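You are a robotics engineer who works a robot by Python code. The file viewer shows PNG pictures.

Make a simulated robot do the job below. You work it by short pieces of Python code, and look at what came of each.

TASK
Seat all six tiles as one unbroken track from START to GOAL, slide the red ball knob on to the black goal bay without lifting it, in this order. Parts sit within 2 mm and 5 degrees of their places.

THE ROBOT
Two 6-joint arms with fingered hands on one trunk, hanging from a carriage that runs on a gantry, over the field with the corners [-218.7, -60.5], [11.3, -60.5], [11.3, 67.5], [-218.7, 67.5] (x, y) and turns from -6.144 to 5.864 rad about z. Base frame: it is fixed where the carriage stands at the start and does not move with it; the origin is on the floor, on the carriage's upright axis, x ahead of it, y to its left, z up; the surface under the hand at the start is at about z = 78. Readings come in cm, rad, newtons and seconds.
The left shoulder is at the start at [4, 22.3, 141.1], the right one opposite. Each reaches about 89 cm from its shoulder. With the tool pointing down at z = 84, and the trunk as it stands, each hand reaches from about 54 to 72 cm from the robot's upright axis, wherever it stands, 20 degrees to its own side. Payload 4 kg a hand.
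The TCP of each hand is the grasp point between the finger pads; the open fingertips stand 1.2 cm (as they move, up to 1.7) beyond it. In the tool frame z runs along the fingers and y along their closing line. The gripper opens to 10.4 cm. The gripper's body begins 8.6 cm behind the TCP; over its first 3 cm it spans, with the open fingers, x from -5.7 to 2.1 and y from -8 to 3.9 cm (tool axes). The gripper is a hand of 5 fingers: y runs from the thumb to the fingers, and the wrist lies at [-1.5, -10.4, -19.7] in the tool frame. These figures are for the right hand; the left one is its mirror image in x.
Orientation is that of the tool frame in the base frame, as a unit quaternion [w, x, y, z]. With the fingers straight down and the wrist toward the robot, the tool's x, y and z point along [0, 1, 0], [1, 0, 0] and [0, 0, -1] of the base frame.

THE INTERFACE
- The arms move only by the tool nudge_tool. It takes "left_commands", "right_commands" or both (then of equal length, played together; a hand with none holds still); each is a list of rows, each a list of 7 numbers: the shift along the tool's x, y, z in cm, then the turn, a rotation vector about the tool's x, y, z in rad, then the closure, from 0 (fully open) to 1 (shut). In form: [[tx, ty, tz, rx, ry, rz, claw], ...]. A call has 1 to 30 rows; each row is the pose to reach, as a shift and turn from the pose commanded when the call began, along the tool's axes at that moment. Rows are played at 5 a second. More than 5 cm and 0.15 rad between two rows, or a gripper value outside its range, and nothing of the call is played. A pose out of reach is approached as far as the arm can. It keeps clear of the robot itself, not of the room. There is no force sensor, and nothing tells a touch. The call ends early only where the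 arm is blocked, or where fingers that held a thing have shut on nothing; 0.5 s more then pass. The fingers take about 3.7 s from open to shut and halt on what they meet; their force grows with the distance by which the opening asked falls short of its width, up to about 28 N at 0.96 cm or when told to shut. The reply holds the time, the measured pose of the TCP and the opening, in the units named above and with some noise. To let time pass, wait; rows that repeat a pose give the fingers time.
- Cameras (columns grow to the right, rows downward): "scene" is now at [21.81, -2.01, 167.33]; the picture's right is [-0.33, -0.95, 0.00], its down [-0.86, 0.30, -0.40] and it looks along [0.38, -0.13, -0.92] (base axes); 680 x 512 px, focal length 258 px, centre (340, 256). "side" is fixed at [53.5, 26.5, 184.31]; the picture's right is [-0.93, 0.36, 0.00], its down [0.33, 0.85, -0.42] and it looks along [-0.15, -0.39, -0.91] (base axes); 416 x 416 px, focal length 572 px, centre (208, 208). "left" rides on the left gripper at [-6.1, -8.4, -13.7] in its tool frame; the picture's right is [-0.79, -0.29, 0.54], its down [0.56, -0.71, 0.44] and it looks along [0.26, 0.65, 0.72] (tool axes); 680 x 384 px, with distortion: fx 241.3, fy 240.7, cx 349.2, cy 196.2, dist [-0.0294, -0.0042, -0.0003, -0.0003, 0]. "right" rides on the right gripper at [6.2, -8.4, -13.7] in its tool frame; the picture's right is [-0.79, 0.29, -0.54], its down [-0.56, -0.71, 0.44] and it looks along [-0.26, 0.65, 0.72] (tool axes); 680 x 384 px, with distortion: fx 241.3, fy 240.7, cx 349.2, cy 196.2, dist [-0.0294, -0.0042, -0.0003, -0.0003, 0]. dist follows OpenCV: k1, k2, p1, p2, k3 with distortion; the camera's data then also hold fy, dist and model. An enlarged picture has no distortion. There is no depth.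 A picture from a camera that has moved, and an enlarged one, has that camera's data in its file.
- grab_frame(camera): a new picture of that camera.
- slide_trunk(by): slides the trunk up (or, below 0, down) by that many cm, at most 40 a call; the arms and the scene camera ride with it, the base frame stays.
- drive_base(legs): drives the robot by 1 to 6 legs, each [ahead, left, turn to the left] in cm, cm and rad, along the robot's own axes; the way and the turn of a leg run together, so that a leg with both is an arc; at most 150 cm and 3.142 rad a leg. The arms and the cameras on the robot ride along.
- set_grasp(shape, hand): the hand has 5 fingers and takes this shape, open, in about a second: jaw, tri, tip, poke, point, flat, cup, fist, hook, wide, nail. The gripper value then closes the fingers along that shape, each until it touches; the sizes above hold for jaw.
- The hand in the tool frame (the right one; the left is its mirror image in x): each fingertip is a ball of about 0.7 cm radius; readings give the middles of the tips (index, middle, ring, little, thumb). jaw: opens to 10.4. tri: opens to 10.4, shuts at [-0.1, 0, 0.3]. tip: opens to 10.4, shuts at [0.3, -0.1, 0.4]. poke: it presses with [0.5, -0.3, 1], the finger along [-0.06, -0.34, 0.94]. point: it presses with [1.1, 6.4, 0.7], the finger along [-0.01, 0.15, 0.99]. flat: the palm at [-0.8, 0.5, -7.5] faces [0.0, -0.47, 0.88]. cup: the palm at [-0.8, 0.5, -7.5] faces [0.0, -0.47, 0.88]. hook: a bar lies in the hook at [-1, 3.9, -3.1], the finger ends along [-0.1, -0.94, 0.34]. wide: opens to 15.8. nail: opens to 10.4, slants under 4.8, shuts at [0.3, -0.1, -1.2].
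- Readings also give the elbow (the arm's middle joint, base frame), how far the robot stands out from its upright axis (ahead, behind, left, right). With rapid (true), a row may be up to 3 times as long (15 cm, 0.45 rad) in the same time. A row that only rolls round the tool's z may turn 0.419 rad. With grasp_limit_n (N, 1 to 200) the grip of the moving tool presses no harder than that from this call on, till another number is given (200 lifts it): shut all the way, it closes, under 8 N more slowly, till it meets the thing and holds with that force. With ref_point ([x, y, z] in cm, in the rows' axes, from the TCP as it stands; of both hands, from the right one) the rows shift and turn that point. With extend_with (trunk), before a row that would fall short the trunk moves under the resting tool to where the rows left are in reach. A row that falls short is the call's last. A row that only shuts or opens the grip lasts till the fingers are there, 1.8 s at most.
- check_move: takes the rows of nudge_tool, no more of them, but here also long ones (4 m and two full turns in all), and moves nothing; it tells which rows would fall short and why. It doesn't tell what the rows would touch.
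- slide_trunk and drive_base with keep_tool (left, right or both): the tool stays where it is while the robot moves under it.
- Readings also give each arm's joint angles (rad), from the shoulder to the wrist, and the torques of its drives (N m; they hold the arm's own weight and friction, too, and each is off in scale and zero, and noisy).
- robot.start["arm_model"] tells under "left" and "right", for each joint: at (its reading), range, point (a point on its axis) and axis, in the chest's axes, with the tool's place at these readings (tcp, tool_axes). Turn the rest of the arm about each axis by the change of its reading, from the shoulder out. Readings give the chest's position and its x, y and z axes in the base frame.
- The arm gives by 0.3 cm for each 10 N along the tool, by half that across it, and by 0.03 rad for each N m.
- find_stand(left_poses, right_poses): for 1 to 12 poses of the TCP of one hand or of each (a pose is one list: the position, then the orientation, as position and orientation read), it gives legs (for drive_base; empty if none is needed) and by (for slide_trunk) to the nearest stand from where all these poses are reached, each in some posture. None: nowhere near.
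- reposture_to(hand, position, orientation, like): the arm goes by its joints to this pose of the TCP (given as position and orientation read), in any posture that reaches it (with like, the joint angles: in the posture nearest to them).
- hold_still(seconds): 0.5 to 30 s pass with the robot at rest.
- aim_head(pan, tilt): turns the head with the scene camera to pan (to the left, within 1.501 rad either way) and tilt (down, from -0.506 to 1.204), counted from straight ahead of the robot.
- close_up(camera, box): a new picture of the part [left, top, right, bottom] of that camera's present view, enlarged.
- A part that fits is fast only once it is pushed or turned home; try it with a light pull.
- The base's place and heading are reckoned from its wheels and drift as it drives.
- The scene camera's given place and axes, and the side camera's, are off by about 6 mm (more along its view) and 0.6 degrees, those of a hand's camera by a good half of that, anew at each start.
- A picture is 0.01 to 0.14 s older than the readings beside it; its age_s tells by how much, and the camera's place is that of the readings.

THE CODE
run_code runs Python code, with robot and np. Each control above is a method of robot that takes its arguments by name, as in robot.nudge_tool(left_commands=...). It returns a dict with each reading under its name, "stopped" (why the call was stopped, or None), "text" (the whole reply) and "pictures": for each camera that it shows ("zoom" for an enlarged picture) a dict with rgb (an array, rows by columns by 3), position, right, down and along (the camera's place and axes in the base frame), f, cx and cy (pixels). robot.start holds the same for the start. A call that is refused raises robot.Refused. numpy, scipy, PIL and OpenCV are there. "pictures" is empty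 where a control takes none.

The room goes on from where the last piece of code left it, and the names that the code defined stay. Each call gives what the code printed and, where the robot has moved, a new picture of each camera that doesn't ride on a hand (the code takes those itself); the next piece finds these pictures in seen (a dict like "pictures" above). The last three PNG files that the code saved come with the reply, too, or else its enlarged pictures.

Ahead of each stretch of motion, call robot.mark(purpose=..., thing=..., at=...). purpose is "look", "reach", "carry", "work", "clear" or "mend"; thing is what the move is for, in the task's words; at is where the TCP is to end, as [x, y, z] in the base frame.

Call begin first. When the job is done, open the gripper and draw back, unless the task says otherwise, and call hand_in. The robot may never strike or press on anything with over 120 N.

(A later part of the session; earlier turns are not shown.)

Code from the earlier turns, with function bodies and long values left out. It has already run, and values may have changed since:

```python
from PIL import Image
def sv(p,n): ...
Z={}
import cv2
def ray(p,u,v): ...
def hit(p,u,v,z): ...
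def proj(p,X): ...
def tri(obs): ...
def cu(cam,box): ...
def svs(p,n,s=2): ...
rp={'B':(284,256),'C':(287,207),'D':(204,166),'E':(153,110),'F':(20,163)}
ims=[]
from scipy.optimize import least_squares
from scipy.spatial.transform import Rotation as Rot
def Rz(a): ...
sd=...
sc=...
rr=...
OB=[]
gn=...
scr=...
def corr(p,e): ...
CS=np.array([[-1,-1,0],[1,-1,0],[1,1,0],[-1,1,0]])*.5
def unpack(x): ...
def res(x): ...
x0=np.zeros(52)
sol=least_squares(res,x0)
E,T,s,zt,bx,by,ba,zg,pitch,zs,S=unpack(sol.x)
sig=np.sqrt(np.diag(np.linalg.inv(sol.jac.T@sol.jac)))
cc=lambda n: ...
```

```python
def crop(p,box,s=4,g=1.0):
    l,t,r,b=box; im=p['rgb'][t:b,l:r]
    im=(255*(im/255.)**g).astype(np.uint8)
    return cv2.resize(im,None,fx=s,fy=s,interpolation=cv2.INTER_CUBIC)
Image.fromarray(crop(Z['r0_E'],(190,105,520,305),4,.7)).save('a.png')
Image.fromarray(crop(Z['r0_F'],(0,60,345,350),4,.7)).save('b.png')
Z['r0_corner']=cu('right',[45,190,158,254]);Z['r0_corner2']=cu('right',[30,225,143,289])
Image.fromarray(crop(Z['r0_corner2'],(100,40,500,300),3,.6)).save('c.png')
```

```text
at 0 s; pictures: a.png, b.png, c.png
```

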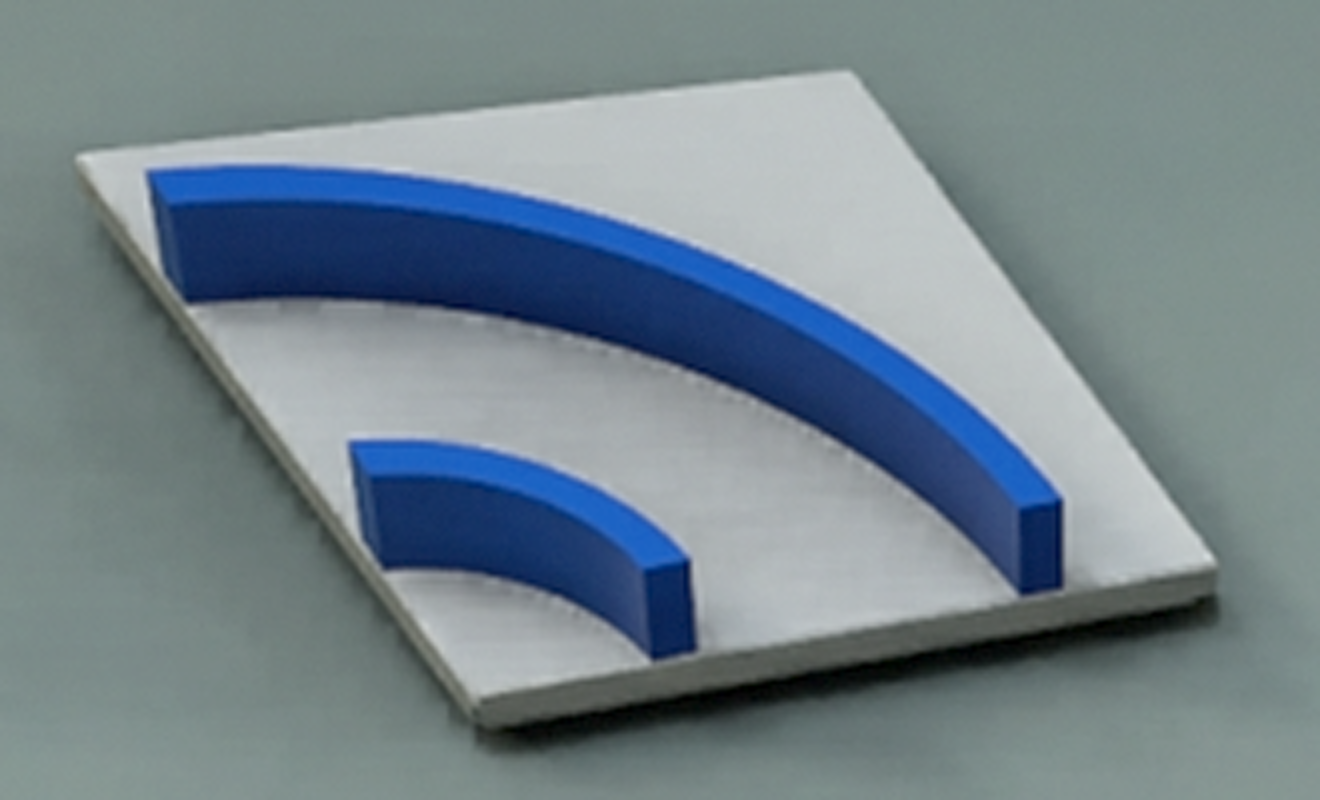

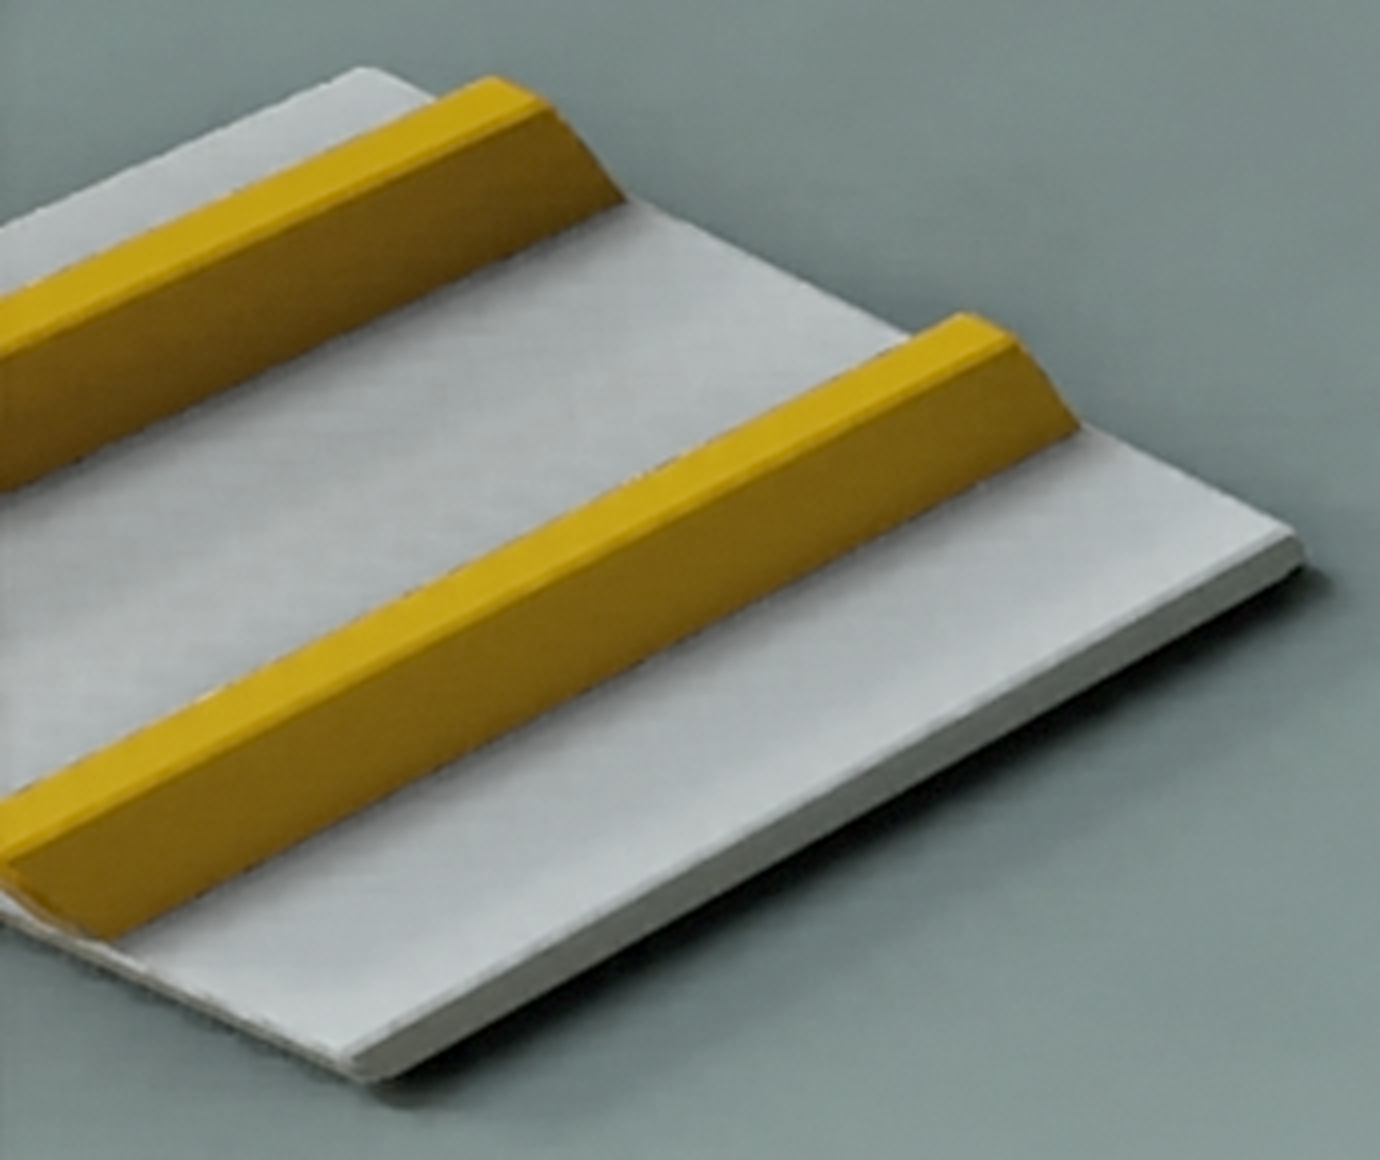

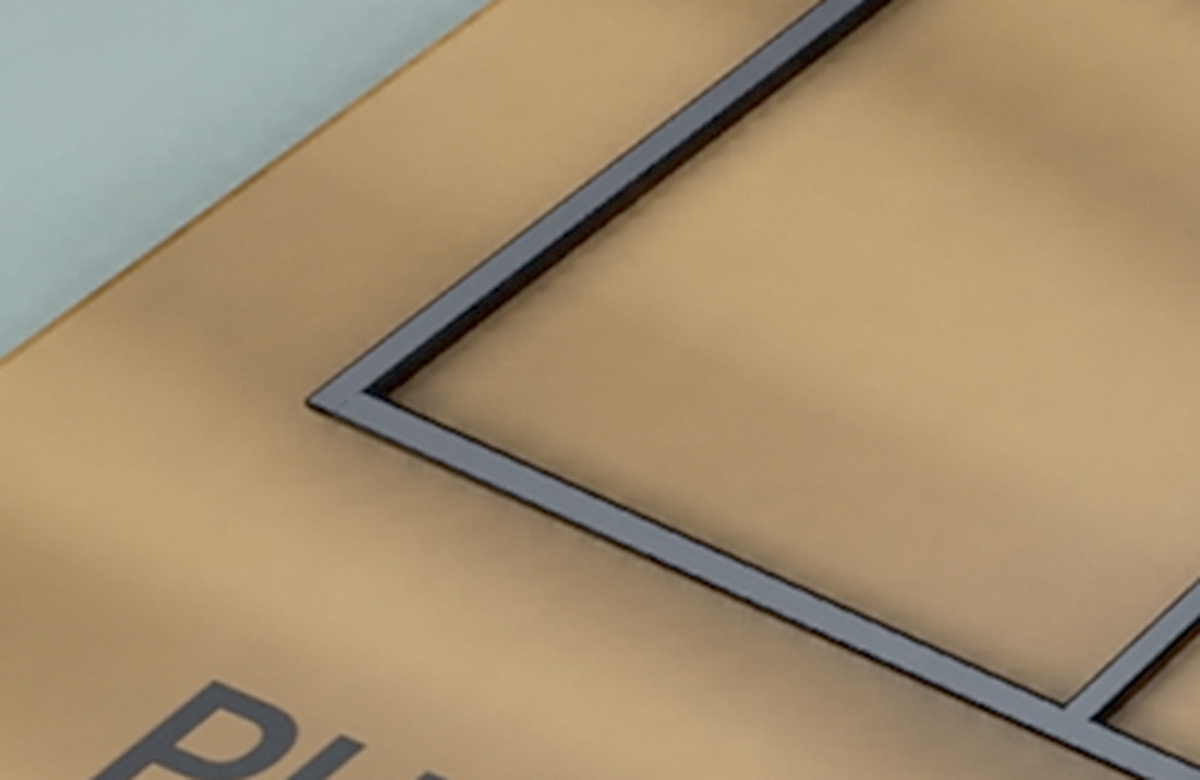

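```python
from scipy import ndimage as ndi
KIND={'A':'c','B':'s','C':'c','D':'c','E':'c','F':'s'}
# shape: s, half channel w, rail thickness, rail height, plate thickness, arc centre offset
SH=np.array([4.9,1.05,0.3,0.9,0.3,2.5])
def rail_curve(kind,off,t,sh):
    s,w,tr,h,tp,R=sh
    t=np.asarray(t,float)
    if kind=='s':
        P=np.stack([(t-.5)*s,0*t+off,0*t],-1); Tn=np.tile([1.,0,0],(len(t),1)); N=np.tile([0,1.,0],(len(t),1))
    else:
        r=R+off; a0=np.arcsin(np.clip((R-s/2)/r,-1,1)); a=a0+t*(np.pi/2-2*a0)
        N=np.stack([np.cos(a),np.sin(a),0*a],-1); P=N*r-[R,R,0]; Tn=np.stack([-np.sin(a),np.cos(a),0*a],-1)
    return P,Tn,N
def tile_edges(kind,sh,n=16):
    # points, tangents, outward normal, type(0 plate top,1 rail top,2 rail foot,3 plate bottom)
    s,w,tr,h,tp,R=sh; Ps=[];Ts=[];Ns=[];Ty=[]
    for q in range(4):
        M=Rz(q*np.pi/2); t=np.linspace(-.46,.46,n)
        for ty,z in ((0,0),(3,-tp)):
            Ps.append(np.stack([0*t+s/2,t*s,0*t+z],-1)@M.T);Ts.append(np.tile(M[:,1],(n,1)));Ns.append(np.tile(M[:,0],(n,1)));Ty+= [ty]*n
    for off,sg in ((-w-tr,-1),(-w,1),(w,-1),(w+tr,1)):
        m=n if (kind=='s' or off>0) else n//2
        P,Tn,N=rail_curve(kind,off,np.linspace(.06,.94,m),sh)
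        for ty,z in ((1,h),(2,0)):
            Ps.append(P+[0,0,z]);Ts.append(Tn);Ns.append(N*sg);Ty+=[ty]*m
    return np.vstack(Ps),np.vstack(Ts),np.vstack(Ns),np.array(Ty)
def in_rail(kind,P,sh,m=0):
    s,w,tr,h,tp,R=sh
    o=np.abs(P[...,1]) if kind=='s' else np.abs(np.hypot(P[...,0]+R,P[...,1]+R)-R)
    return (o>w-m)&(o<w+tr+m)&(P[...,2]>0)&(P[...,2]<h+m)&(np.abs(P[...,0])<s/2+m)&(np.abs(P[...,1])<s/2+m)
def visible(kind,sh,camloc,n=16):
    P,Tn,N,Ty=tile_edges(kind,sh,n)
    d=camloc-P; d/=np.linalg.norm(d,axis=1)[:,None]
    f=(d*N).sum(1)
    ok=np.where(Ty==0,True,np.where(Ty==1,f<-0.0,np.where(Ty==2,f>0.05,f>0.3)))
    tt=np.linspace(0.1,3,60)
    Q=P[:,None]+d[:,None]*tt[None,:,None]
    occ=np.where((Ty==0)|(Ty==3),in_rail(kind,Q,sh,0.08).any(1),in_rail(kind,Q,sh,-0.02).any(1))
    return ok&~occ
def feats(p,kind):
    key='_f'+kind
    if key not in p:
        im=p['rgb'].astype(np.float32); im=cv2.GaussianBlur(im,(0,0),0.7)
        R,G,B=im[...,0],im[...,1],im[...,2]
        col=((B-R) if kind=='c' else (R-B))
        p[key]=(im.min(2),col/(B+R+10))
    return p[key]
def samp(im,uv): return ndi.map_coordinates(im,[uv[...,1],uv[...,0]],order=1,mode='nearest')
def find_edges(p,pc,kind,sh,Rm,t,rng=6,n=16,mask=None):
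    P,Tn,N,Ty=tile_edges(kind,sh,n)
    vis=visible(kind,sh,Rm.T@(pc['position']-t),n)
    W=P@Rm.T+t; uv=proj(pc,W); tg=proj(pc,W+0.01*Tn@Rm.T)-uv; tg/=np.linalg.norm(tg,axis=1)[:,None]
    nn=np.stack([-tg[:,1],tg[:,0]],-1); o=proj(pc,W+0.01*N@Rm.T)-uv; nn*=np.sign((o*nn).sum(1))[:,None]
    H,Wd=p['rgb'].shape[:2]
    vis&=(uv[:,0]>rng+3)&(uv[:,0]<Wd-rng-4)&(uv[:,1]>rng+3)&(uv[:,1]<H-rng-4)
    if mask is not None: vis&=samp(mask.astype(float),uv)<0.1
    L,C=feats(p,kind); ss=np.arange(-rng,rng+.01,.25)
    idx=[];pts=[]
    for i in np.where(vis)[0]:
        line=uv[i]+ss[:,None]*nn[i]
        g=samp(L,line+.75*nn[i])-samp(L,line-.75*nn[i])
        if Ty[i] in (0,3): g=-g
        j=np.argmax(g)
        if j==0 or j==len(ss)-1 or g[j]<7: continue
        q=line[j]+nn[i]*.25*0.5*(g[j-1]-g[j+1])/(g[j-1]-2*g[j]+g[j+1]-1e-9)
        cin=samp(C,(q-2.5*nn[i])[None])[0]; cout=samp(C,(q+3*nn[i])[None])[0]
        if Ty[i] in (1,2) and (cin<.3 or cout>.3): continue
        if Ty[i] in (0,3) and (cin>.25 or cout>.3): continue
        idx.append(i);pts.append(q)
    idx=np.array(idx,int)
    return idx,np.array(pts).reshape(-1,2),nn[idx]
def overlay(p,pc,kind,sh,Rm,t,s=2,found=None):
    im=cv2.resize(p['rgb'],None,fx=s,fy=s,interpolation=cv2.INTER_CUBIC)
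    P,Tn,N,Ty=tile_edges(kind,sh,30); vis=visible(kind,sh,Rm.T@(pc['position']-t),30)
    for u,v in proj(pc,P[vis]@Rm.T+t):
        if abs(u)<5000 and abs(v)<5000: cv2.circle(im,(int(round((u+.5)*s-.5)),int(round((v+.5)*s-.5))),1,(255,0,0),-1)
    if found is not None:
        for u,v in found: cv2.circle(im,(int(round((u+.5)*s-.5)),int(round((v+.5)*s-.5))),1,(0,255,0),-1)
    return im
x=np.r_[sol.x,SH[1:]]
for it,rng in enumerate((7,4,3)):
    E,T,s,zt,*_=unpack(x[:52]); sh=np.r_[s,x[52:]]
    M=[]
    for k in 'ABCDEF':
        for c,n in (('side','side'+k),('scene','scene'+k),('right','r0_'+k)):
            M.append((k,c,n,*find_edges(Z[n],corr(Z[n],E[c]),KIND[k],sh,Rz(T[k][2]),np.r_[T[k][:2],zt],rng)))
    def res2(x):
        E,T,s,zt,*_=unpack(x[:52]); sh=np.r_[s,x[52:]]
        out=[res(x[:52])]; PP={kk:tile_edges(kk,sh)[0] for kk in 'cs'}
        for k,c,n,idx,pts,nn in M:
            uv=proj(corr(Z[n],E[c]),PP[KIND[k]][idx]@Rz(T[k][2]).T+np.r_[T[k][:2],zt])
            out.append(((uv-pts)*nn).sum(1)/0.7)
        return np.concatenate(out)
    s2=least_squares(res2,x,loss='soft_l1',x_scale='jac',max_nfev=15);x=s2.x
    print(len(s2.fun),np.sqrt(np.mean(s2.fun**2)),x[36:44],x[52:])
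E,T,s,zt,bx,by,ba,zg,pitch,zs,S=unpack(x[:52]); SH=np.r_[s,x[52:]]; XBA=x.copy()
print(E);print({k:(v[:2],round(np.degrees(v[2]),1)) for k,v in T.items()})
Image.fromarray(overlay(Z['r0_E'],cc('r0_E'),'c',SH,Rz(T['E'][2]),np.r_[T['E'][:2],zt])).save('a.png')
```

```text
2286 1.3111219330299029 [  4.91   78.092  38.692 -19.574  -0.009  78.104   5.018  78.045] [1.069 0.279 1.043 0.039 2.499]
2268 0.6873099342473089 [  4.911  78.096  38.711 -19.56   -0.009  78.105   5.017  78.044] [1.066 0.282 1.037 0.011 2.497]
2267 0.6601266274208593 [  4.911  78.097  38.71  -19.558  -0.009  78.106   5.017  78.044] [1.066 0.282 1.037 0.011 2.496]
{'side': array([ 0.119, -0.213,  0.054,  0.001, -0.003,  0.012]), 'scene': array([-0.334,  0.179, -0.09 ,  0.   , -0.   , -0.001]), 'right': array([ 0.06 , -0.019,  0.234, -0.   , -0.   , -0.001])}
{'A': (array([ 35.169, -37.872]), np.float64(-126.4)), 'B': (array([ 47.245, -34.887]), np.float64(147.3)), 'C': (array([ 55.757, -31.085]), np.float64(48.2)), 'D': (array([ 53.608, -16.051]), np.float64(-105.9)), 'E': (array([57.349, -3.924]), np.float64(-23.8)), 'F': (array([39.39,  0.07]), np.float64(-178.5))}
at 0 s; pictures: a.png
```

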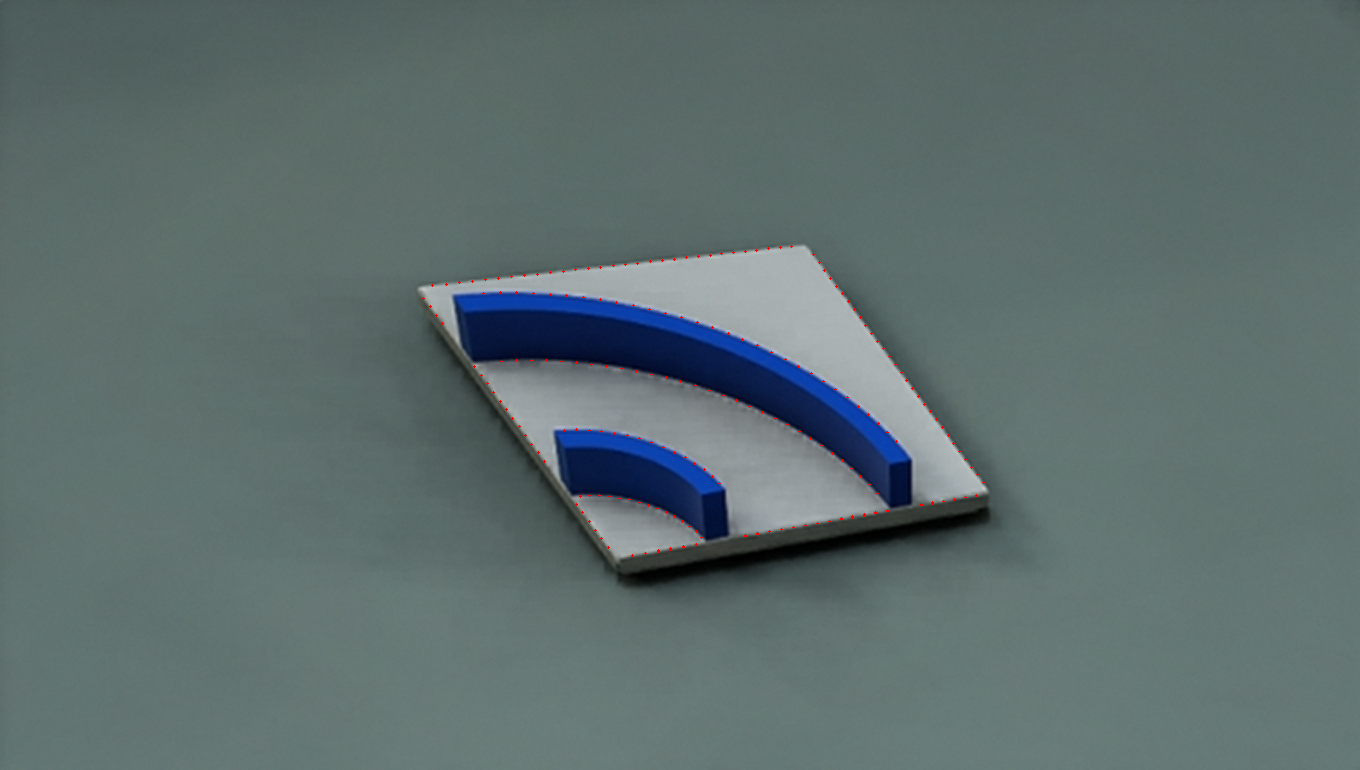

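```python
SH[4]=0.3
_vis=visible
def visible(kind,sh,camloc,n=16):
    return _vis(kind,sh,camloc,n)&(tile_edges(kind,sh,n)[3]!=3)
AM=robot.start['arm_model']
def fk(q,hand='right',pts=False):
    m=AM[hand]; R=np.eye(3); t=np.zeros(3); J=[]
    for i in range(7):
        a=np.array(m['axis'][i],float); p=np.array(m['point'][i],float); J.append(R@p+t)
        if np.linalg.norm(a)<.5: continue
        Ri=Rot.from_rotvec(a/np.linalg.norm(a)*(q[i]-m['at'][i])).as_matrix()
        t=t+R@(p-Ri@p); R=R@Ri
    out=(R@np.array(m['tcp'])+t, R@np.array(m['tool_axes']).T)
    return (*out,np.array(J)) if pts else out
R0=np.array([[0,1,0],[1,0,0],[0,0,-1.]])
def Rt(psi): return Rz(np.radians(psi))@R0
IDX=[0,1,3,4,5,6]
def ik(p,R,q0,hand='right',chest=np.array([.06,-.05,141.08])):
    rg=np.array(AM[hand]['range'])[IDX]
    def f(z):
        q=np.zeros(7);q[IDX]=z; P,Rm=fk(q,hand)
        return np.r_[P+chest-p,20*Rot.from_matrix(Rm@R.T).as_rotvec()]
    s=least_squares(f,np.clip(np.array(q0)[IDX],rg[:,0]+1e-3,rg[:,1]-1e-3),bounds=(rg[:,0],rg[:,1]),max_nfev=40)
    q=np.zeros(7);q[IDX]=s.x
    return q,np.linalg.norm(s.fun)
q0=np.array(robot.start['right_joint angles'])
for name,p in [('A',T['A'][:2]),('B',T['B'][:2]),('C',T['C'][:2]),('D',T['D'][:2]),('E',T['E'][:2]),('F',T['F'][:2]),('NL',(36.2,-14.5)),('NM',(36.2,-19.5)),('FR',(41.2,-24.5)),('start',(31,-19.5))]:
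    print(name)
    qq,_=ik(np.r_[p,79.5],Rt(0),q0)
    out={}
    for seq in (range(0,181,45),range(0,-91,-45)):
        q=qq
        for psi in seq:
            q,e=ik(np.r_[p,79.5],Rt(psi),q); out[psi]=(q,e)
    for psi in sorted(out): print('  ',psi,out[psi][0].round(2),round(out[psi][1],2))
```

```text
A
   -90 [-0.1   0.    0.    1.4  -0.66 -1.36  1.73] 0.0
   -45 [-0.3   0.11  0.    1.58 -0.48 -0.89  1.07] 0.0
   0 [-0.37  0.32  0.    1.69  0.28 -0.67  0.06] 0.0
   45 [-0.24  0.54  0.    1.6   1.08 -0.93 -1.01] 0.0
   90 [ 0.04  0.49  0.    1.33  1.14 -1.5  -1.77] 0.0
   135 [ 0.27  0.32  0.    1.08  0.7  -1.9  -2.48] 0.0
   180 [ 0.26  0.14  0.    1.11  0.15 -1.99 -3.  ] 4.07
B
   -90 [ 0.27 -0.05  0.    0.95 -0.72 -1.32  1.81] 0.0
   -45 [ 0.05  0.02  0.    1.26 -0.55 -0.9   1.05] 0.0
   0 [-0.    0.18  0.    1.41  0.21 -0.77 -0.04] 0.0
   45 [ 0.15  0.35  0.    1.27  0.91 -1.07 -1.07] 0.0
   90 [ 0.53  0.31  0.    0.71  0.91 -1.48 -1.94] 0.0
   135 [ 0.79  0.19  0.    0.28  0.48 -1.58 -2.65] 1.93
   180 [ 0.86  0.03  0.    0.08 -0.06 -1.5  -3.  ] 4.23
C
   -90 [ 0.71 -0.09  0.    0.21 -0.81 -1.13  2.08] 0.0
   -45 [ 0.33 -0.05  0.    0.88 -0.68 -0.84  1.16] 0.0
   0 [ 0.27  0.08  0.    1.09  0.11 -0.72 -0.05] 0.0
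   45 [ 0.47  0.22  0.    0.87  0.8  -1.01 -1.17] 0.0
   90 [ 0.8   0.2   0.    0.32  0.79 -1.26 -2.01] 2.71
   135 [ 0.86  0.12  0.    0.27  0.44 -1.45 -2.57] 5.84
   180 [ 0.88 -0.02  0.    0.15 -0.06 -1.45 -3.  ] 6.97
D
   -90 [ 0.76 -0.31  0.    0.03 -0.93 -1.21  2.33] 0.2
   -45 [ 0.28 -0.3   0.    0.85 -1.01 -0.91  1.37] 0.0
   0 [ 0.19 -0.22  0.    1.14 -0.31 -0.7   0.14] 0.0
   45 [ 0.31 -0.07  0.    1.13  0.45 -1.   -0.94] 0.0
   90 [ 0.71 -0.01  0.    0.48  0.67 -1.27 -1.8 ] 0.0
   135 [ 0.85 -0.09  0.    0.26  0.41 -1.43 -2.4 ] 3.65
   180 [ 0.86 -0.2   0.    0.18 -0.02 -1.5  -2.96] 5.2
E
   -90 [ 0.78 -0.4   0.    0.03 -0.9  -1.1   2.36] 5.68
   -45 [ 0.7  -0.4   0.    0.03 -1.3  -0.85  1.95] 0.62
   0 [ 0.39 -0.38  0.    0.69 -0.75 -0.55  0.58] 0.0
   45 [ 0.5  -0.27  0.    0.77  0.24 -0.79 -0.84] 0.0
   90 [ 0.82 -0.2   0.    0.28  0.57 -1.01 -1.71] 2.29
   135 [ 0.87 -0.25  0.    0.25  0.36 -1.28 -2.26] 6.52
   180 [ 0.88 -0.35  0.    0.17 -0.03 -1.39 -2.83] 8.8
F
   -90 [ 0.69 -0.4   0.    0.03 -0.65 -1.24  2.27] 11.43
   -45 [-0.16 -0.4   0.    0.93 -1.88 -0.51  2.15] 9.34
   0 [-0.13 -0.4   0.    1.4  -0.05 -0.67 -0.2 ] 7.51
   45 [-0.08 -0.4   0.    1.47  0.22 -1.   -0.99] 2.5
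   90 [ 0.12 -0.38  0.    1.3   0.27 -1.41 -1.57] 0.0
   135 [ 0.4  -0.39  0.    0.86  0.18 -1.66 -2.15] 0.0
   180 [ 0.8  -0.4   0.    0.07  0.05 -1.51 -2.76] 2.77
NL
   -90 [ 0.02 -0.4   0.    1.12 -1.02 -1.38  1.93] 3.31
   -45 [-0.26 -0.4   0.    1.39 -1.09 -0.78  1.25] 2.17
   0 [-0.32 -0.37  0.    1.65 -0.33 -0.68 -0.05] 0.0
   45 [-0.22 -0.15  0.    1.73  0.37 -1.09 -0.95] 0.0
   90 [-0.   -0.06  0.    1.55  0.58 -1.55 -1.58] 0.0
   135 [ 0.22 -0.15  0.    1.24  0.34 -1.89 -2.25] 0.0
   180 [ 0.32 -0.29  0.    0.97 -0.18 -1.95 -2.97] 0.0
NM
   -90 [-0.06 -0.39  0.    1.24 -1.08 -1.36  1.89] 0.0
   -45 [-0.27 -0.36  0.    1.48 -1.   -0.84  1.16] 0.0
   0 [-0.32 -0.23  0.    1.7  -0.19 -0.73 -0.04] 0.0
   45 [-0.23  0.    0.    1.74  0.5  -1.09 -0.92] 0.0
   90 [-0.    0.07  0.    1.55  0.71 -1.55 -1.59] 0.0
   135 [ 0.22 -0.04  0.    1.25  0.43 -1.92 -2.28] 0.0
   180 [ 0.31 -0.2   0.    1.01 -0.12 -1.97 -3.  ] 0.47
FR
   -90 [ 0.08 -0.27  0.    1.15 -0.93 -1.38  1.86] 0.0
   -45 [-0.13 -0.22  0.    1.41 -0.82 -0.9   1.11] 0.0
   0 [-0.19 -0.07  0.    1.61 -0.07 -0.78 -0.  ] 0.0
   45 [-0.08  0.14  0.    1.6   0.64 -1.08 -0.92] 0.0
   90 [ 0.16  0.17  0.    1.33  0.82 -1.54 -1.65] 0.0
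   135 [ 0.41  0.05  0.    0.96  0.49 -1.85 -2.37] 0.0
   180 [ 0.52 -0.1   0.    0.7  -0.04 -1.87 -3.  ] 1.21
start
   -90 [-0.2  -0.4   0.    1.37 -1.08 -1.32  1.86] 1.1
   -45 [-0.42 -0.39  0.    1.58 -1.04 -0.78  1.17] 0.0
   0 [-0.47 -0.25  0.    1.8  -0.18 -0.68 -0.09] 0.0
   45 [-0.37  0.    0.    1.86  0.51 -1.06 -0.94] 0.0
   90 [-0.16  0.08  0.    1.7   0.72 -1.55 -1.58] 0.0
   135 [ 0.05 -0.05  0.    1.46  0.43 -1.96 -2.27] 0.0
   180 [ 0.14 -0.23  0.    1.21 -0.17 -2.01 -3.  ] 1.14
at 0 s; pictures: none, as the robot has not moved
```

```python
def q2R(q): return Rot.from_quat([q[1],q[2],q[3],q[0]]).as_matrix()
ST={'r':robot.start,'p':np.array(robot.start['right_position'],float),'R':q2R(robot.start['right_orientation']),'c':0.0}
def rel(p,R,c):
    return [*map(float,ST['R'].T@(np.array(p)-ST['p'])),*map(float,Rot.from_matrix(ST['R'].T@R).as_rotvec()),float(c)]
def chk(poses):
    r=robot.check_move(right_commands=[rel(np.array(p[:3],float),Rt(p[3]),.6) for p in poses]); return r['text']
print(chk([(47.2,-34.9,85,57),(47.2,-34.9,79.5,57),(41.2,-19.6,83,0),(41.2,-19.6,79.8,0)]))
print(chk([(35,-37,85,-81),(35,-37,79.5,-81),(40.5,-23.8,83,-45),(40.5,-23.8,79.8,-45)]))
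print(chk([(53.1,-15.2,85,-61),(53.1,-15.2,79.5,-61),(35.5,-18.8,83,-45),(35.5,-18.8,79.8,-45)]))
print(chk([(56.4,-4.3,85,21),(56.4,-4.3,79.5,21),(40.5,-15.3,83,45),(40.5,-15.3,79.8,45)]))
print(chk([(40.5,-15.3,85,45),(39.4,0,85,91),(39.4,0,79.5,91),(36.2,-24.6,85,90),(36.2,-24.6,79.8,90)]))
print(chk([(55.8,-32.1,85,93),(55.8,-32.1,79.5,93),(37,-15.3,85,135),(37,-15.3,79.8,135)]))
print(chk([(31,-19.5,85,90),(31,-19.5,81.5,90),(38.7,-14.5,81.5,90),(41.2,-22,81.5,90),(31,-24.5,81.5,90)]))
```

```text
right hand would fall short: row 3, 4 (row 3: the arm would meet the robot's body; short by 0.7 cm and 0.035 rad; the last pose is in reach with the trunk moved by 5.0 cm; with extend_with the robot looks for a place from which the rows are in reach)
right fingertips at the last pose, as now bent (base frame): [[47.0, -18.5, 79.4], [47.0, -20.6, 79.3], [47.0, -22.7, 79.7], [46.6, -25.1, 81.5], [35.2, -19.6, 79.5]]
right hand would fall short: row 3, 4 (row 3: the arm would meet the robot's body; short by 4.2 cm and 0.175 rad; another posture of the arm reaches the last pose; with extend_with the robot looks for a place from which the rows are in reach)
right fingertips at the last pose, as now bent (base frame): [[45.3, -27.1, 79.4], [43.9, -28.7, 79.3], [42.4, -30.2, 79.7], [40.4, -31.6, 81.5], [36.3, -19.6, 79.5]]
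right hand would fall short: row 1, 2, 3, 4 (row 1: the arm would meet the robot's body; short by 17.7 cm and 0.646 rad; another posture of the arm reaches the last pose; with extend_with the robot looks for a place from which the rows are in reach)
right fingertips at the last pose, as now bent (base frame): [[40.3, -22.1, 79.4], [38.9, -23.7, 79.3], [37.4, -25.2, 79.7], [35.4, -26.6, 81.5], [31.3, -14.6, 79.5]]
right hand would fall short: row 1, 2, 3 (row 1: the arm would meet the robot's body; short by 20.7 cm and 0.192 rad; another posture of the arm reaches the last pose; with extend_with the robot looks for a place from which the rows are in reach)
right fingertips at the last pose, as now bent (base frame): [[43.8, -10.4, 79.4], [45.3, -11.9, 79.3], [46.8, -13.3, 79.7], [48.2, -15.3, 81.5], [36.3, -19.5, 79.5]]
right hand would fall short: row 2, 3, 4 (row 2: the arm would meet the robot's body; short by 12.0 cm and 0.628 rad; another posture of the arm reaches the last pose; with extend_with the robot looks for a place from which the rows are in reach)
right fingertips at the last pose, as now bent (base frame): [[35.0, -18.8, 79.4], [37.1, -18.7, 79.3], [39.2, -18.7, 79.7], [41.6, -19.1, 81.5], [36.1, -30.5, 79.5]]
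right hand would fall short: row 1, 2, 3 (row 1: the arm is stretched; short by 1.1 cm and 0.07 rad; another posture of the arm reaches the last pose; with extend_with the robot looks for a place from which the rows are in reach)
right fingertips at the last pose, as now bent (base frame): [[32.1, -12.0, 79.4], [33.5, -10.4, 79.3], [35.0, -9.0, 79.7], [37.0, -7.5, 81.5], [41.1, -19.5, 79.5]]
every row is in reach
right fingertips at the last pose, as now bent (base frame): [[29.8, -18.7, 81.1], [31.9, -18.6, 81.0], [34.0, -18.6, 81.4], [36.4, -19.0, 83.2], [30.9, -30.4, 81.2]]
at 0 s; pictures: scene, side
```

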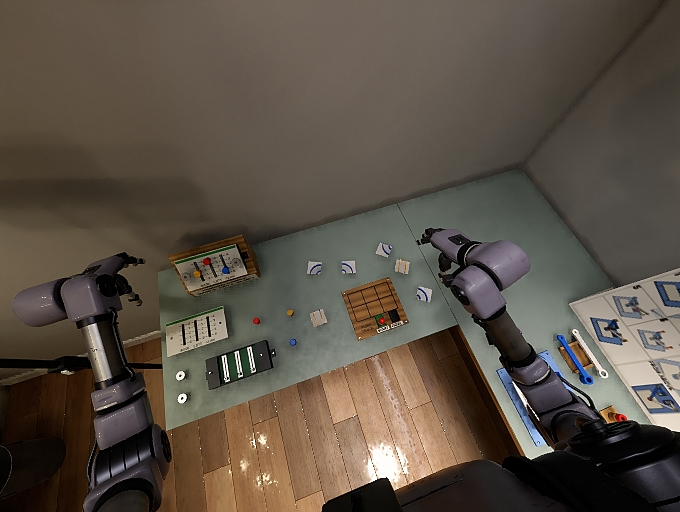

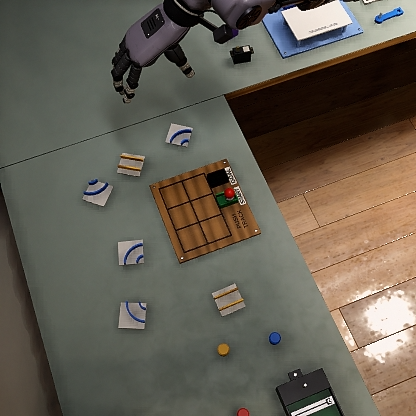

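```python
def R2q(R):
    q=Rot.from_matrix(R).as_quat(); return [q[3],q[0],q[1],q[2]]
PL3=[(47.2,-34.9,79.5,57),(41.2,-19.6,79.8,0),(35,-37,79.5,-81),(40.5,-23.8,79.8,-45),(53.1,-15.2,79.5,-61),(35.5,-18.8,79.8,-45),(56.4,-4.3,79.5,21),(40.5,-15.3,79.8,45),(39.4,0,79.5,91),(36.2,-24.6,79.8,90),(55.8,-32.1,79.5,93),(37,-15.3,79.8,135)]
PL1=[(47.2,-34.9,79.5,57),(41.2,-19.6,79.8,0),(56.4,-4.3,79.5,21),(40.5,-15.3,79.8,45),(39.4,0,79.5,91),(36.2,-24.6,79.8,90),(55.8,-32.1,79.5,93),(37,-15.3,79.8,135),(53.1,-15.2,79.5,119),(40.5,-23.8,79.8,135),(35,-37,79.5,99),(35.5,-18.8,79.8,135)]
PL2=[(35,-37,79.5,-81),(40.5,-23.8,79.8,-45),(55.8,-32.1,79.5,-87),(37,-15.3,79.8,-45),(53.1,-15.2,79.5,-61),(35.5,-18.8,79.8,-45),(47.2,-34.9,79.5,57),(41.2,-19.6,79.8,0),(56.4,-4.3,79.5,21),(40.5,-15.3,79.8,45),(39.4,0,79.5,91),(36.2,-24.6,79.8,90)]
for PL in (PL1,PL2,PL3):
    r=robot.find_stand(right_poses=[[*map(float,p[:3]),*map(float,R2q(Rt(p[3])))] for p in PL]); print(r['text'])
# self-collision limit of joint 2 against joint 1
import time
t0=time.time()
for q1,q4 in ((-.4,1.7),(-.2,1.5),(0,1.4),(.2,1.1),(.4,.9),(.6,.6)):
    lo,hi=-.4,.3
    for it in range(5):
        m=(lo+hi)/2
        P,Rm=fk([q1,m,0,q4,0,-.8,0]); P1,Rm1=fk([q1,.3,0,q4,0,-.8,0])
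        tx=robot.check_move(right_commands=[rel(P1+[.06,-.05,141.08],Rm1,.6),rel(P+[.06,-.05,141.08],Rm,.6)])['text']
        if tx.startswith('every'): hi=m
        else: lo=m
    print(q1,q4,hi)
print(time.time()-t0)
sv(robot.grab_frame(camera='left')['pictures']['left'],'a.png')
sv(cu('scene',[0,230,280,440]),'b.png')
```

```text
legs: [[11.3, 7.5, 0.0]]
by: -10.0
legs: [[7.5, 7.5, 0.0]]
by: -10.0
legs: [[11.3, 7.5, 0.0]]
by: -10.0
-0.4 1.7 -0.18125000000000002
-0.2 1.5 -0.20312500000000003
0 1.4 -0.20312500000000003
0.2 1.1 -0.20312500000000003
0.4 0.9 -0.22500000000000003
0.6 0.6 -0.290625
2.8929526805877686
at 0 s; pictures: scene, side, a.png, b.png
```

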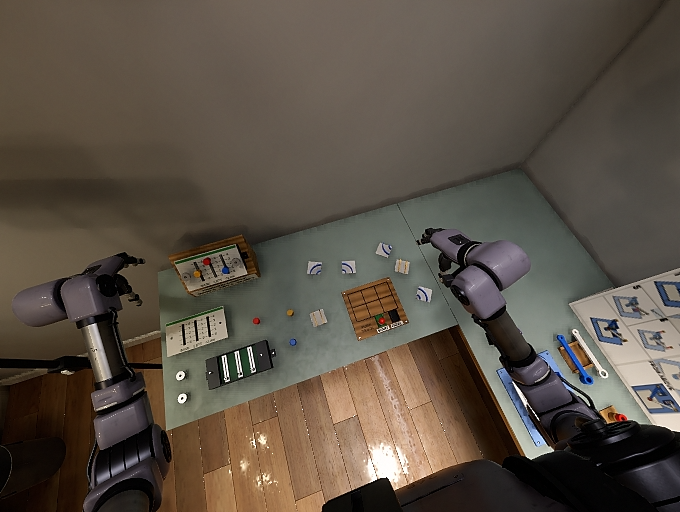

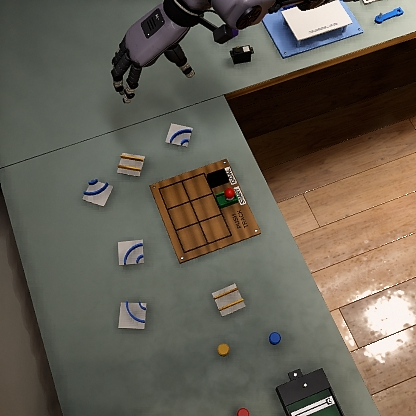

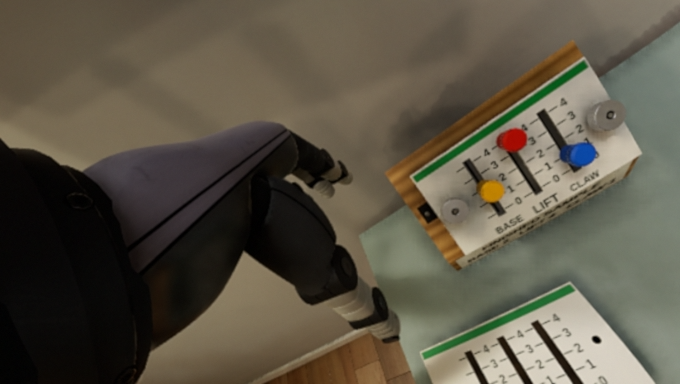

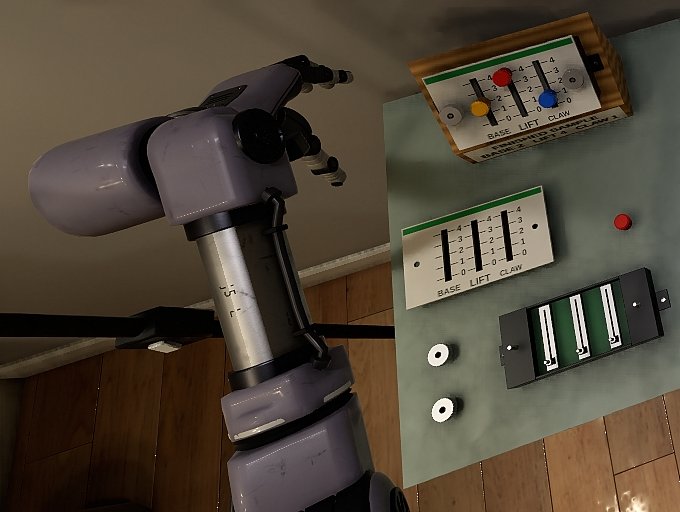

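```python
ps=robot.start['pictures']['scene']
print('table back',hit(ps,398,203,77.7),hit(ps,159,271,77.7),'front',hit(ps,166,431,77.7),hit(ps,458,324,77.7))
print('skirting',hit(ps,140,343,0),hit(ps,20,383,0))
print('pole',[hit(ps,160,366,z) for z in (0,40,78)],ray(ps,2,363),ray(ps,65,365))
pl=robot.grab_frame(camera='left')['pictures']['left']
print('red knob top',tri([(pl,512,140),(ps,207,261)]))
import itertools
def evalstand(PL,dx,dy,dth,dz):
    out=[]
    for p in PL:
        for z in (p[2],p[2]+6):
            P=Rz(-dth)@(np.array([p[0],p[1],z])-[dx,dy,dz]); psi=p[3]-np.degrees(dth)
            q,e=ik(P,Rt(psi),[0,0.1,0,1.3,np.clip(psi/60,-.9,.7),-1,-np.radians(psi)])
            out.append(np.r_[q,e])
    return np.array(out)
for nm,PL in (('1',PL1),('2',PL2),('3',PL3)):
  for st in [(0,8,0,-5),(0,12,0,-8),(3,10,0,-5),(0,15,0,-8),(3,14,0,-6),(3,15,-.1,-8),(5,20,-.2,-8)]:
    o=evalstand(PL,*st); print(nm,st,'min q2',o[:,1].min().round(2),o[:,1].argmin()//2,'min elbow',o[:,3].min().round(2),o[:,3].argmin()//2,'wrist',o[:,5].min().round(2),o[:,5].max().round(2),'err',o[:,7].max().round(2))
```

```text
table back [ 74.036 -45.655  77.7  ] [75.254 50.338 77.7  ] front [22.926 51.379 77.7  ] [ 22.142 -44.562  77.7  ]
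skirting [ 76.34  109.616   0.   ] [ 75.962 176.329   0.   ]
pole [array([58.78 , 98.759,  0.   ]), array([49.943, 74.67 , 40.   ]), array([41.547, 51.786, 78.   ])] [ 0.265  0.724 -0.637] [ 0.239  0.658 -0.714]
red knob top (array([64.622, 26.99 , 93.191]), [np.float64(0.039027754095217054), np.float64(0.03902775409518573)])
1 (0, 8, 0, -5) min q2 -0.29 4 min elbow 0.29 8 wrist -2.01 -0.92 err 4.78
1 (0, 12, 0, -8) min q2 -0.19 2 min elbow 0.34 6 wrist -2.01 -1.02 err 4.73
1 (3, 10, 0, -5) min q2 -0.25 4 min elbow 0.34 6 wrist -2.01 -0.92 err 4.18
1 (0, 15, 0, -8) min q2 -0.11 2 min elbow 0.3 8 wrist -2.01 -0.99 err 4.17
1 (3, 14, 0, -6) min q2 -0.14 2 min elbow 0.34 6 wrist -2.01 -0.92 err 3.52
1 (3, 15, -0.1, -8) min q2 -0.23 2 min elbow 0.33 6 wrist -2.01 -1.04 err 5.87
1 (5, 20, -0.2, -8) min q2 -0.21 2 min elbow 0.28 8 wrist -2.01 -1.05 err 6.88
2 (0, 8, 0, -5) min q2 -0.4 3 min elbow 0.71 2 wrist -1.83 -0.92 err 0.26
2 (0, 12, 0, -8) min q2 -0.3 3 min elbow 0.82 2 wrist -1.93 -1.02 err 0.0
2 (3, 10, 0, -5) min q2 -0.37 3 min elbow 0.89 2 wrist -1.86 -0.92 err 0.0
2 (0, 15, 0, -8) min q2 -0.17 3 min elbow 0.77 2 wrist -1.92 -0.99 err 0.0
2 (3, 14, 0, -6) min q2 -0.22 3 min elbow 0.9 2 wrist -1.89 -0.92 err 0.0
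2 (3, 15, -0.1, -8) min q2 -0.3 3 min elbow 0.82 2 wrist -2.0 -1.04 err 0.0
2 (5, 20, -0.2, -8) min q2 -0.24 4 min elbow 0.64 6 wrist -2.01 -1.05 err 0.85
3 (0, 8, 0, -5) min q2 -0.3 5 min elbow 0.33 10 wrist -2.01 -0.92 err 4.78
3 (0, 12, 0, -8) min q2 -0.21 4 min elbow 0.34 10 wrist -2.01 -1.02 err 4.73
3 (3, 10, 0, -5) min q2 -0.26 4 min elbow 0.34 10 wrist -2.01 -0.92 err 4.18
3 (0, 15, 0, -8) min q2 -0.14 4 min elbow 0.34 10 wrist -2.01 -0.99 err 4.17
3 (3, 14, 0, -6) min q2 -0.17 4 min elbow 0.34 10 wrist -2.01 -0.92 err 3.52
3 (3, 15, -0.1, -8) min q2 -0.25 4 min elbow 0.33 10 wrist -2.01 -1.04 err 5.87
3 (5, 20, -0.2, -8) min q2 -0.24 4 min elbow 0.32 10 wrist -2.01 -1.05 err 6.88
at 0 s; pictures: none, as the robot has not moved
```

```python
for st in [(0,5,.25,-4),(0,8,.2,-4),(0,10,.15,-5),(0,5,.3,-4),(0,3,.35,-4),(0,0,.4,-3),(0,8,.25,-3),(2,8,.25,0),(2,10,.25,0),(0,5,.35,0),(0,8,.3,0),(3,8,.3,0),(0,3,.4,0)]:
    o=evalstand(PL2,*st); print(st,'min q2',o[:,1].min().round(2),o[:,1].argmin()//2,'min elbow',o[:,3].min().round(2),o[:,3].argmin()//2,'wrist',o[:,5].min().round(2),o[:,5].max().round(2),'q7',np.abs(o[:,6]).max().round(2),'err',o[:,7].max().round(2),'left',(Rz(st[2])@[66,48.7,0]+[st[0],st[1],0])[:2])
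Z['pole0']=cu('scene',[10,325,123,410]); sv(Z['pole0'],'a.png')
Z['pole_l']=cu('left',[230,290,430,384]); sv(Z['pole_l'],'b.png')
```

```text
(0, 5, 0.25, -4) min q2 -0.29 3 min elbow 1.05 2 wrist -1.69 -0.82 q7 1.88 err 0.0 left [51.9   68.515]
(0, 8, 0.2, -4) min q2 -0.22 3 min elbow 0.97 2 wrist -1.71 -0.83 q7 1.85 err 0.0 left [55.009 68.841]
(0, 10, 0.15, -5) min q2 -0.2 3 min elbow 0.93 2 wrist -1.76 -0.86 q7 1.79 err 0.0 left [57.981 68.016]
(0, 5, 0.3, -4) min q2 -0.24 3 min elbow 1.11 2 wrist -1.65 -0.66 q7 2.0 err 0.0 left [48.66  71.029]
(0, 3, 0.35, -4) min q2 -0.27 3 min elbow 1.17 2 wrist -1.69 -0.49 q7 2.05 err 0.0 left [45.299 71.379]
(0, 0, 0.4, -3) min q2 -0.32 3 min elbow 1.18 2 wrist -1.71 -0.39 q7 2.04 err 0.0 left [41.825 70.557]
(0, 8, 0.25, -3) min q2 -0.17 3 min elbow 0.98 2 wrist -1.64 -0.77 q7 1.95 err 0.0 left [51.9   71.515]
(2, 8, 0.25, 0) min q2 -0.17 3 min elbow 0.93 2 wrist -1.57 -0.66 q7 1.95 err 0.0 left [53.9   71.515]
(2, 10, 0.25, 0) min q2 -0.1 3 min elbow 0.92 2 wrist -1.55 -0.64 q7 1.99 err 0.0 left [53.9   73.515]
(0, 5, 0.35, 0) min q2 -0.17 3 min elbow 0.97 2 wrist -1.55 -0.66 q7 2.05 err 0.0 left [45.299 73.379]
(0, 8, 0.3, 0) min q2 -0.1 3 min elbow 0.88 2 wrist -1.52 -0.66 q7 2.02 err 0.0 left [48.66  74.029]
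(3, 8, 0.3, 0) min q2 -0.14 3 min elbow 1.04 2 wrist -1.54 -0.62 q7 2.07 err 0.0 left [51.66  74.029]
(0, 3, 0.4, 0) min q2 -0.19 3 min elbow 1.03 2 wrist -1.59 -0.53 q7 2.1 err 0.0 left [41.825 73.557]
at 0 s; pictures: a.png, b.png
```

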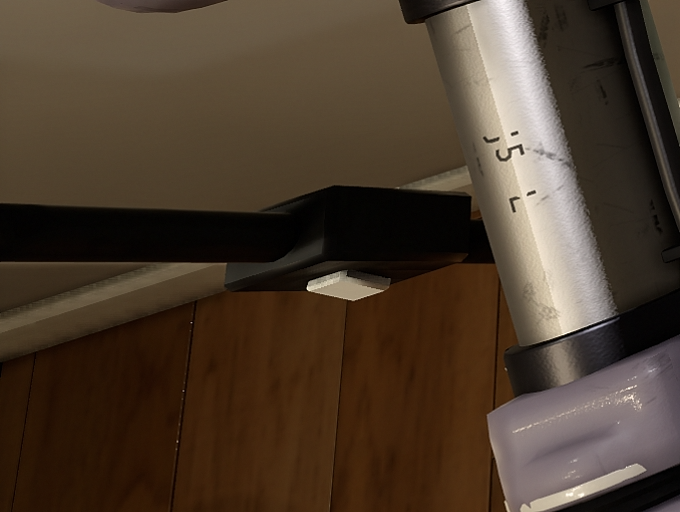

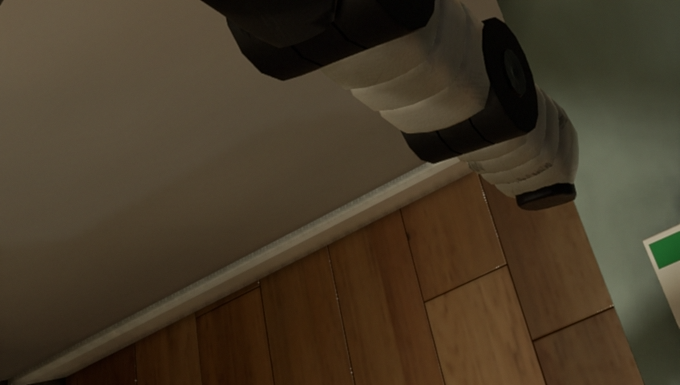

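```python
def virt(p,st):
    P=Rz(-st[2])@(np.array(p[:3])-[st[0],st[1],st[3]]); return (*P,p[3]-np.degrees(st[2]))
st=(2,10,.25,0)
for i in range(0,12,2):
    a,b=PL2[i],PL2[i+1]
    seq=[(a[0],a[1],86,a[3]),a,(b[0],b[1],86,b[3]),b]
    print(chk([virt(p,st) for p in seq]).split('\n')[0])
for psi in (-20,0,20):
    print(psi,chk([virt(p,st) for p in [(31,-19.5,86,psi),(31,-19.5,81.5,psi),(36.2,-17,81.5,psi),(38.7,-14.5,81.5,psi),(41.2,-22,81.5,psi),(31,-24.5,81.5,psi)]]).split('\n')[0])
pl_=np.array(robot.start['left_position']);Rl=q2R(robot.start['left_orientation'])
v=virt((*pl_,0),st)
print(robot.check_move(left_commands=[[*map(float,Rl.T@(np.array(v[:3])-pl_)),*map(float,Rot.from_matrix(Rl.T@Rt(v[3])).as_rotvec()),0.]])['text'])
print(ik(np.array(v[:3]),Rt(v[3]),robot.start['left_joint angles'],'left'))
```

```text
every row is in reach
every row is in reach
every row is in reach
every row is in reach
every row is in reach
every row is in reach
-20 every row is in reach
0 every row is in reach
20 every row is in reach
every row is in reach
left fingertips at the last pose, as now bent (base frame): [[68.9, 14.8, 101.4], [69.5, 16.8, 101.3], [70.0, 18.9, 101.7], [70.2, 21.3, 103.5], [57.8, 18.8, 101.5]]
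(array([ 0.521, -0.175,  0.   ,  1.438, -0.025, -1.33 , -0.214]), np.float64(2.6776404351900286e-14))
at 0 s; pictures: scene, side
```

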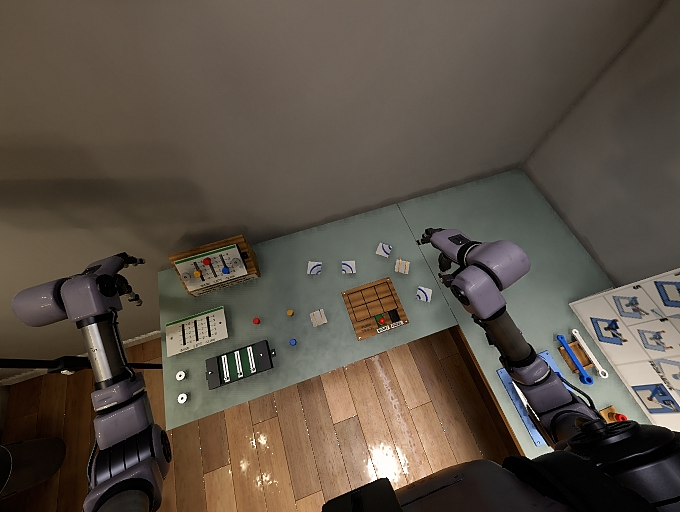

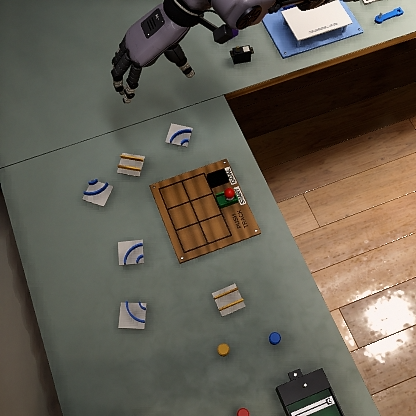

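```python
robot.mark(purpose='reach',thing='first curved tile',at=[56.4,-4.3,79.5])
r=robot.drive_base(legs=[[3.2,9.7,0.25]],keep_tool='left'); print(r['stopped'])
print(r['text'])
r=robot.set_grasp(shape='tri',hand='right'); print(r['text'])
ST['r']=r
```

```text
None
time_s: 2.9
left_position: [59.5, 42.19, 101.66]
left_orientation: [-0.001, 0.709, 0.705, 0.001]
left_width: 10.39
left_shape: jaw
left_fingertips: [[-1.17, 5.76, 0.33], [1.0, 5.93, 0.4], [3.06, 5.9, 0.0], [5.46, 5.52, -1.79], [0.08, -5.91, 0.22]]
left_joint angles: [0.525, -0.175, 0.0, 1.431, -0.026, -1.328, -0.213]
left_joint torques: [16.78, -1.7, -0.23, 6.65, -0.66, 0.89, -0.03]
left_elbow: [20.88, 31.29, 113.3]
right_position: [48.34, -13.24, 103.87]
right_orientation: [0.0, 0.616, 0.788, 0.0]
right_width: 10.37
right_shape: jaw
right_fingertips: [[1.08, 5.79, 0.31], [-0.98, 5.94, 0.4], [-3.06, 5.91, -0.06], [-5.47, 5.51, -1.8], [-0.05, -5.9, 0.27]]
right_joint angles: [-0.23, 0.494, 0.0, 2.358, 0.312, -1.428, 0.346]
right_joint torques: [4.76, 6.16, -0.08, 4.55, -0.86, 0.92, 0.02]
right_elbow: [11.45, -27.39, 110.87]
trunk travel left (down, up): [-66.4, 13.6]
robot x, y, heading: [1.77, 9.74, 0.241]
stands out: [71.4, 9.4, 28.7, 45.9]
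chest position: [1.86, 10.16, 141.07]
chest axes: [[0.9705, 0.241, 0.0001], [-0.241, 0.9705, -0.0001], [-0.0001, 0.0001, 1.0]]
head pan, tilt: [-0.333, 1.155]
time_s: 3.8
left_position: [59.48, 42.21, 101.65]
left_orientation: [-0.001, 0.709, 0.705, 0.001]
left_width: 10.39
left_shape: jaw
left_fingertips: [[-1.17, 5.76, 0.33], [1.0, 5.93, 0.4], [3.06, 5.9, 0.0], [5.46, 5.52, -1.79], [0.08, -5.91, 0.22]]
left_joint angles: [0.525, -0.175, 0.0, 1.431, -0.026, -1.326, -0.213]
left_joint torques: [17.1, -0.97, -0.13, 6.62, -0.61, 0.83, -0.06]
left_elbow: [20.82, 31.38, 113.2]
right_position: [48.33, -13.22, 103.87]
right_orientation: [0.0, 0.616, 0.788, 0.0]
right_width: 10.4
right_shape: tri
right_fingertips: [[1.08, 5.79, 0.31], [-0.98, 5.94, 0.4], [-2.62, -0.68, -5.22], [-4.21, -1.02, -5.64], [-0.05, -5.9, 0.27]]
right_joint angles: [-0.23, 0.494, 0.0, 2.358, 0.311, -1.428, 0.346]
right_joint torques: [5.32, 5.33, -0.05, 4.49, -0.96, 0.8, -0.03]
right_elbow: [11.45, -27.39, 110.87]
trunk travel left (down, up): [-66.4, 13.6]
robot x, y, heading: [1.77, 9.75, 0.243]
stands out: [71.4, 9.4, 28.7, 45.9]
chest position: [1.86, 10.17, 141.07]
chest axes: [[0.9705, 0.2411, 0.0], [-0.2411, 0.9705, 0.0], [0.0, 0.0, 1.0]]
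head pan, tilt: [-0.333, 1.155]
at 4 s; pictures: scene, side
```

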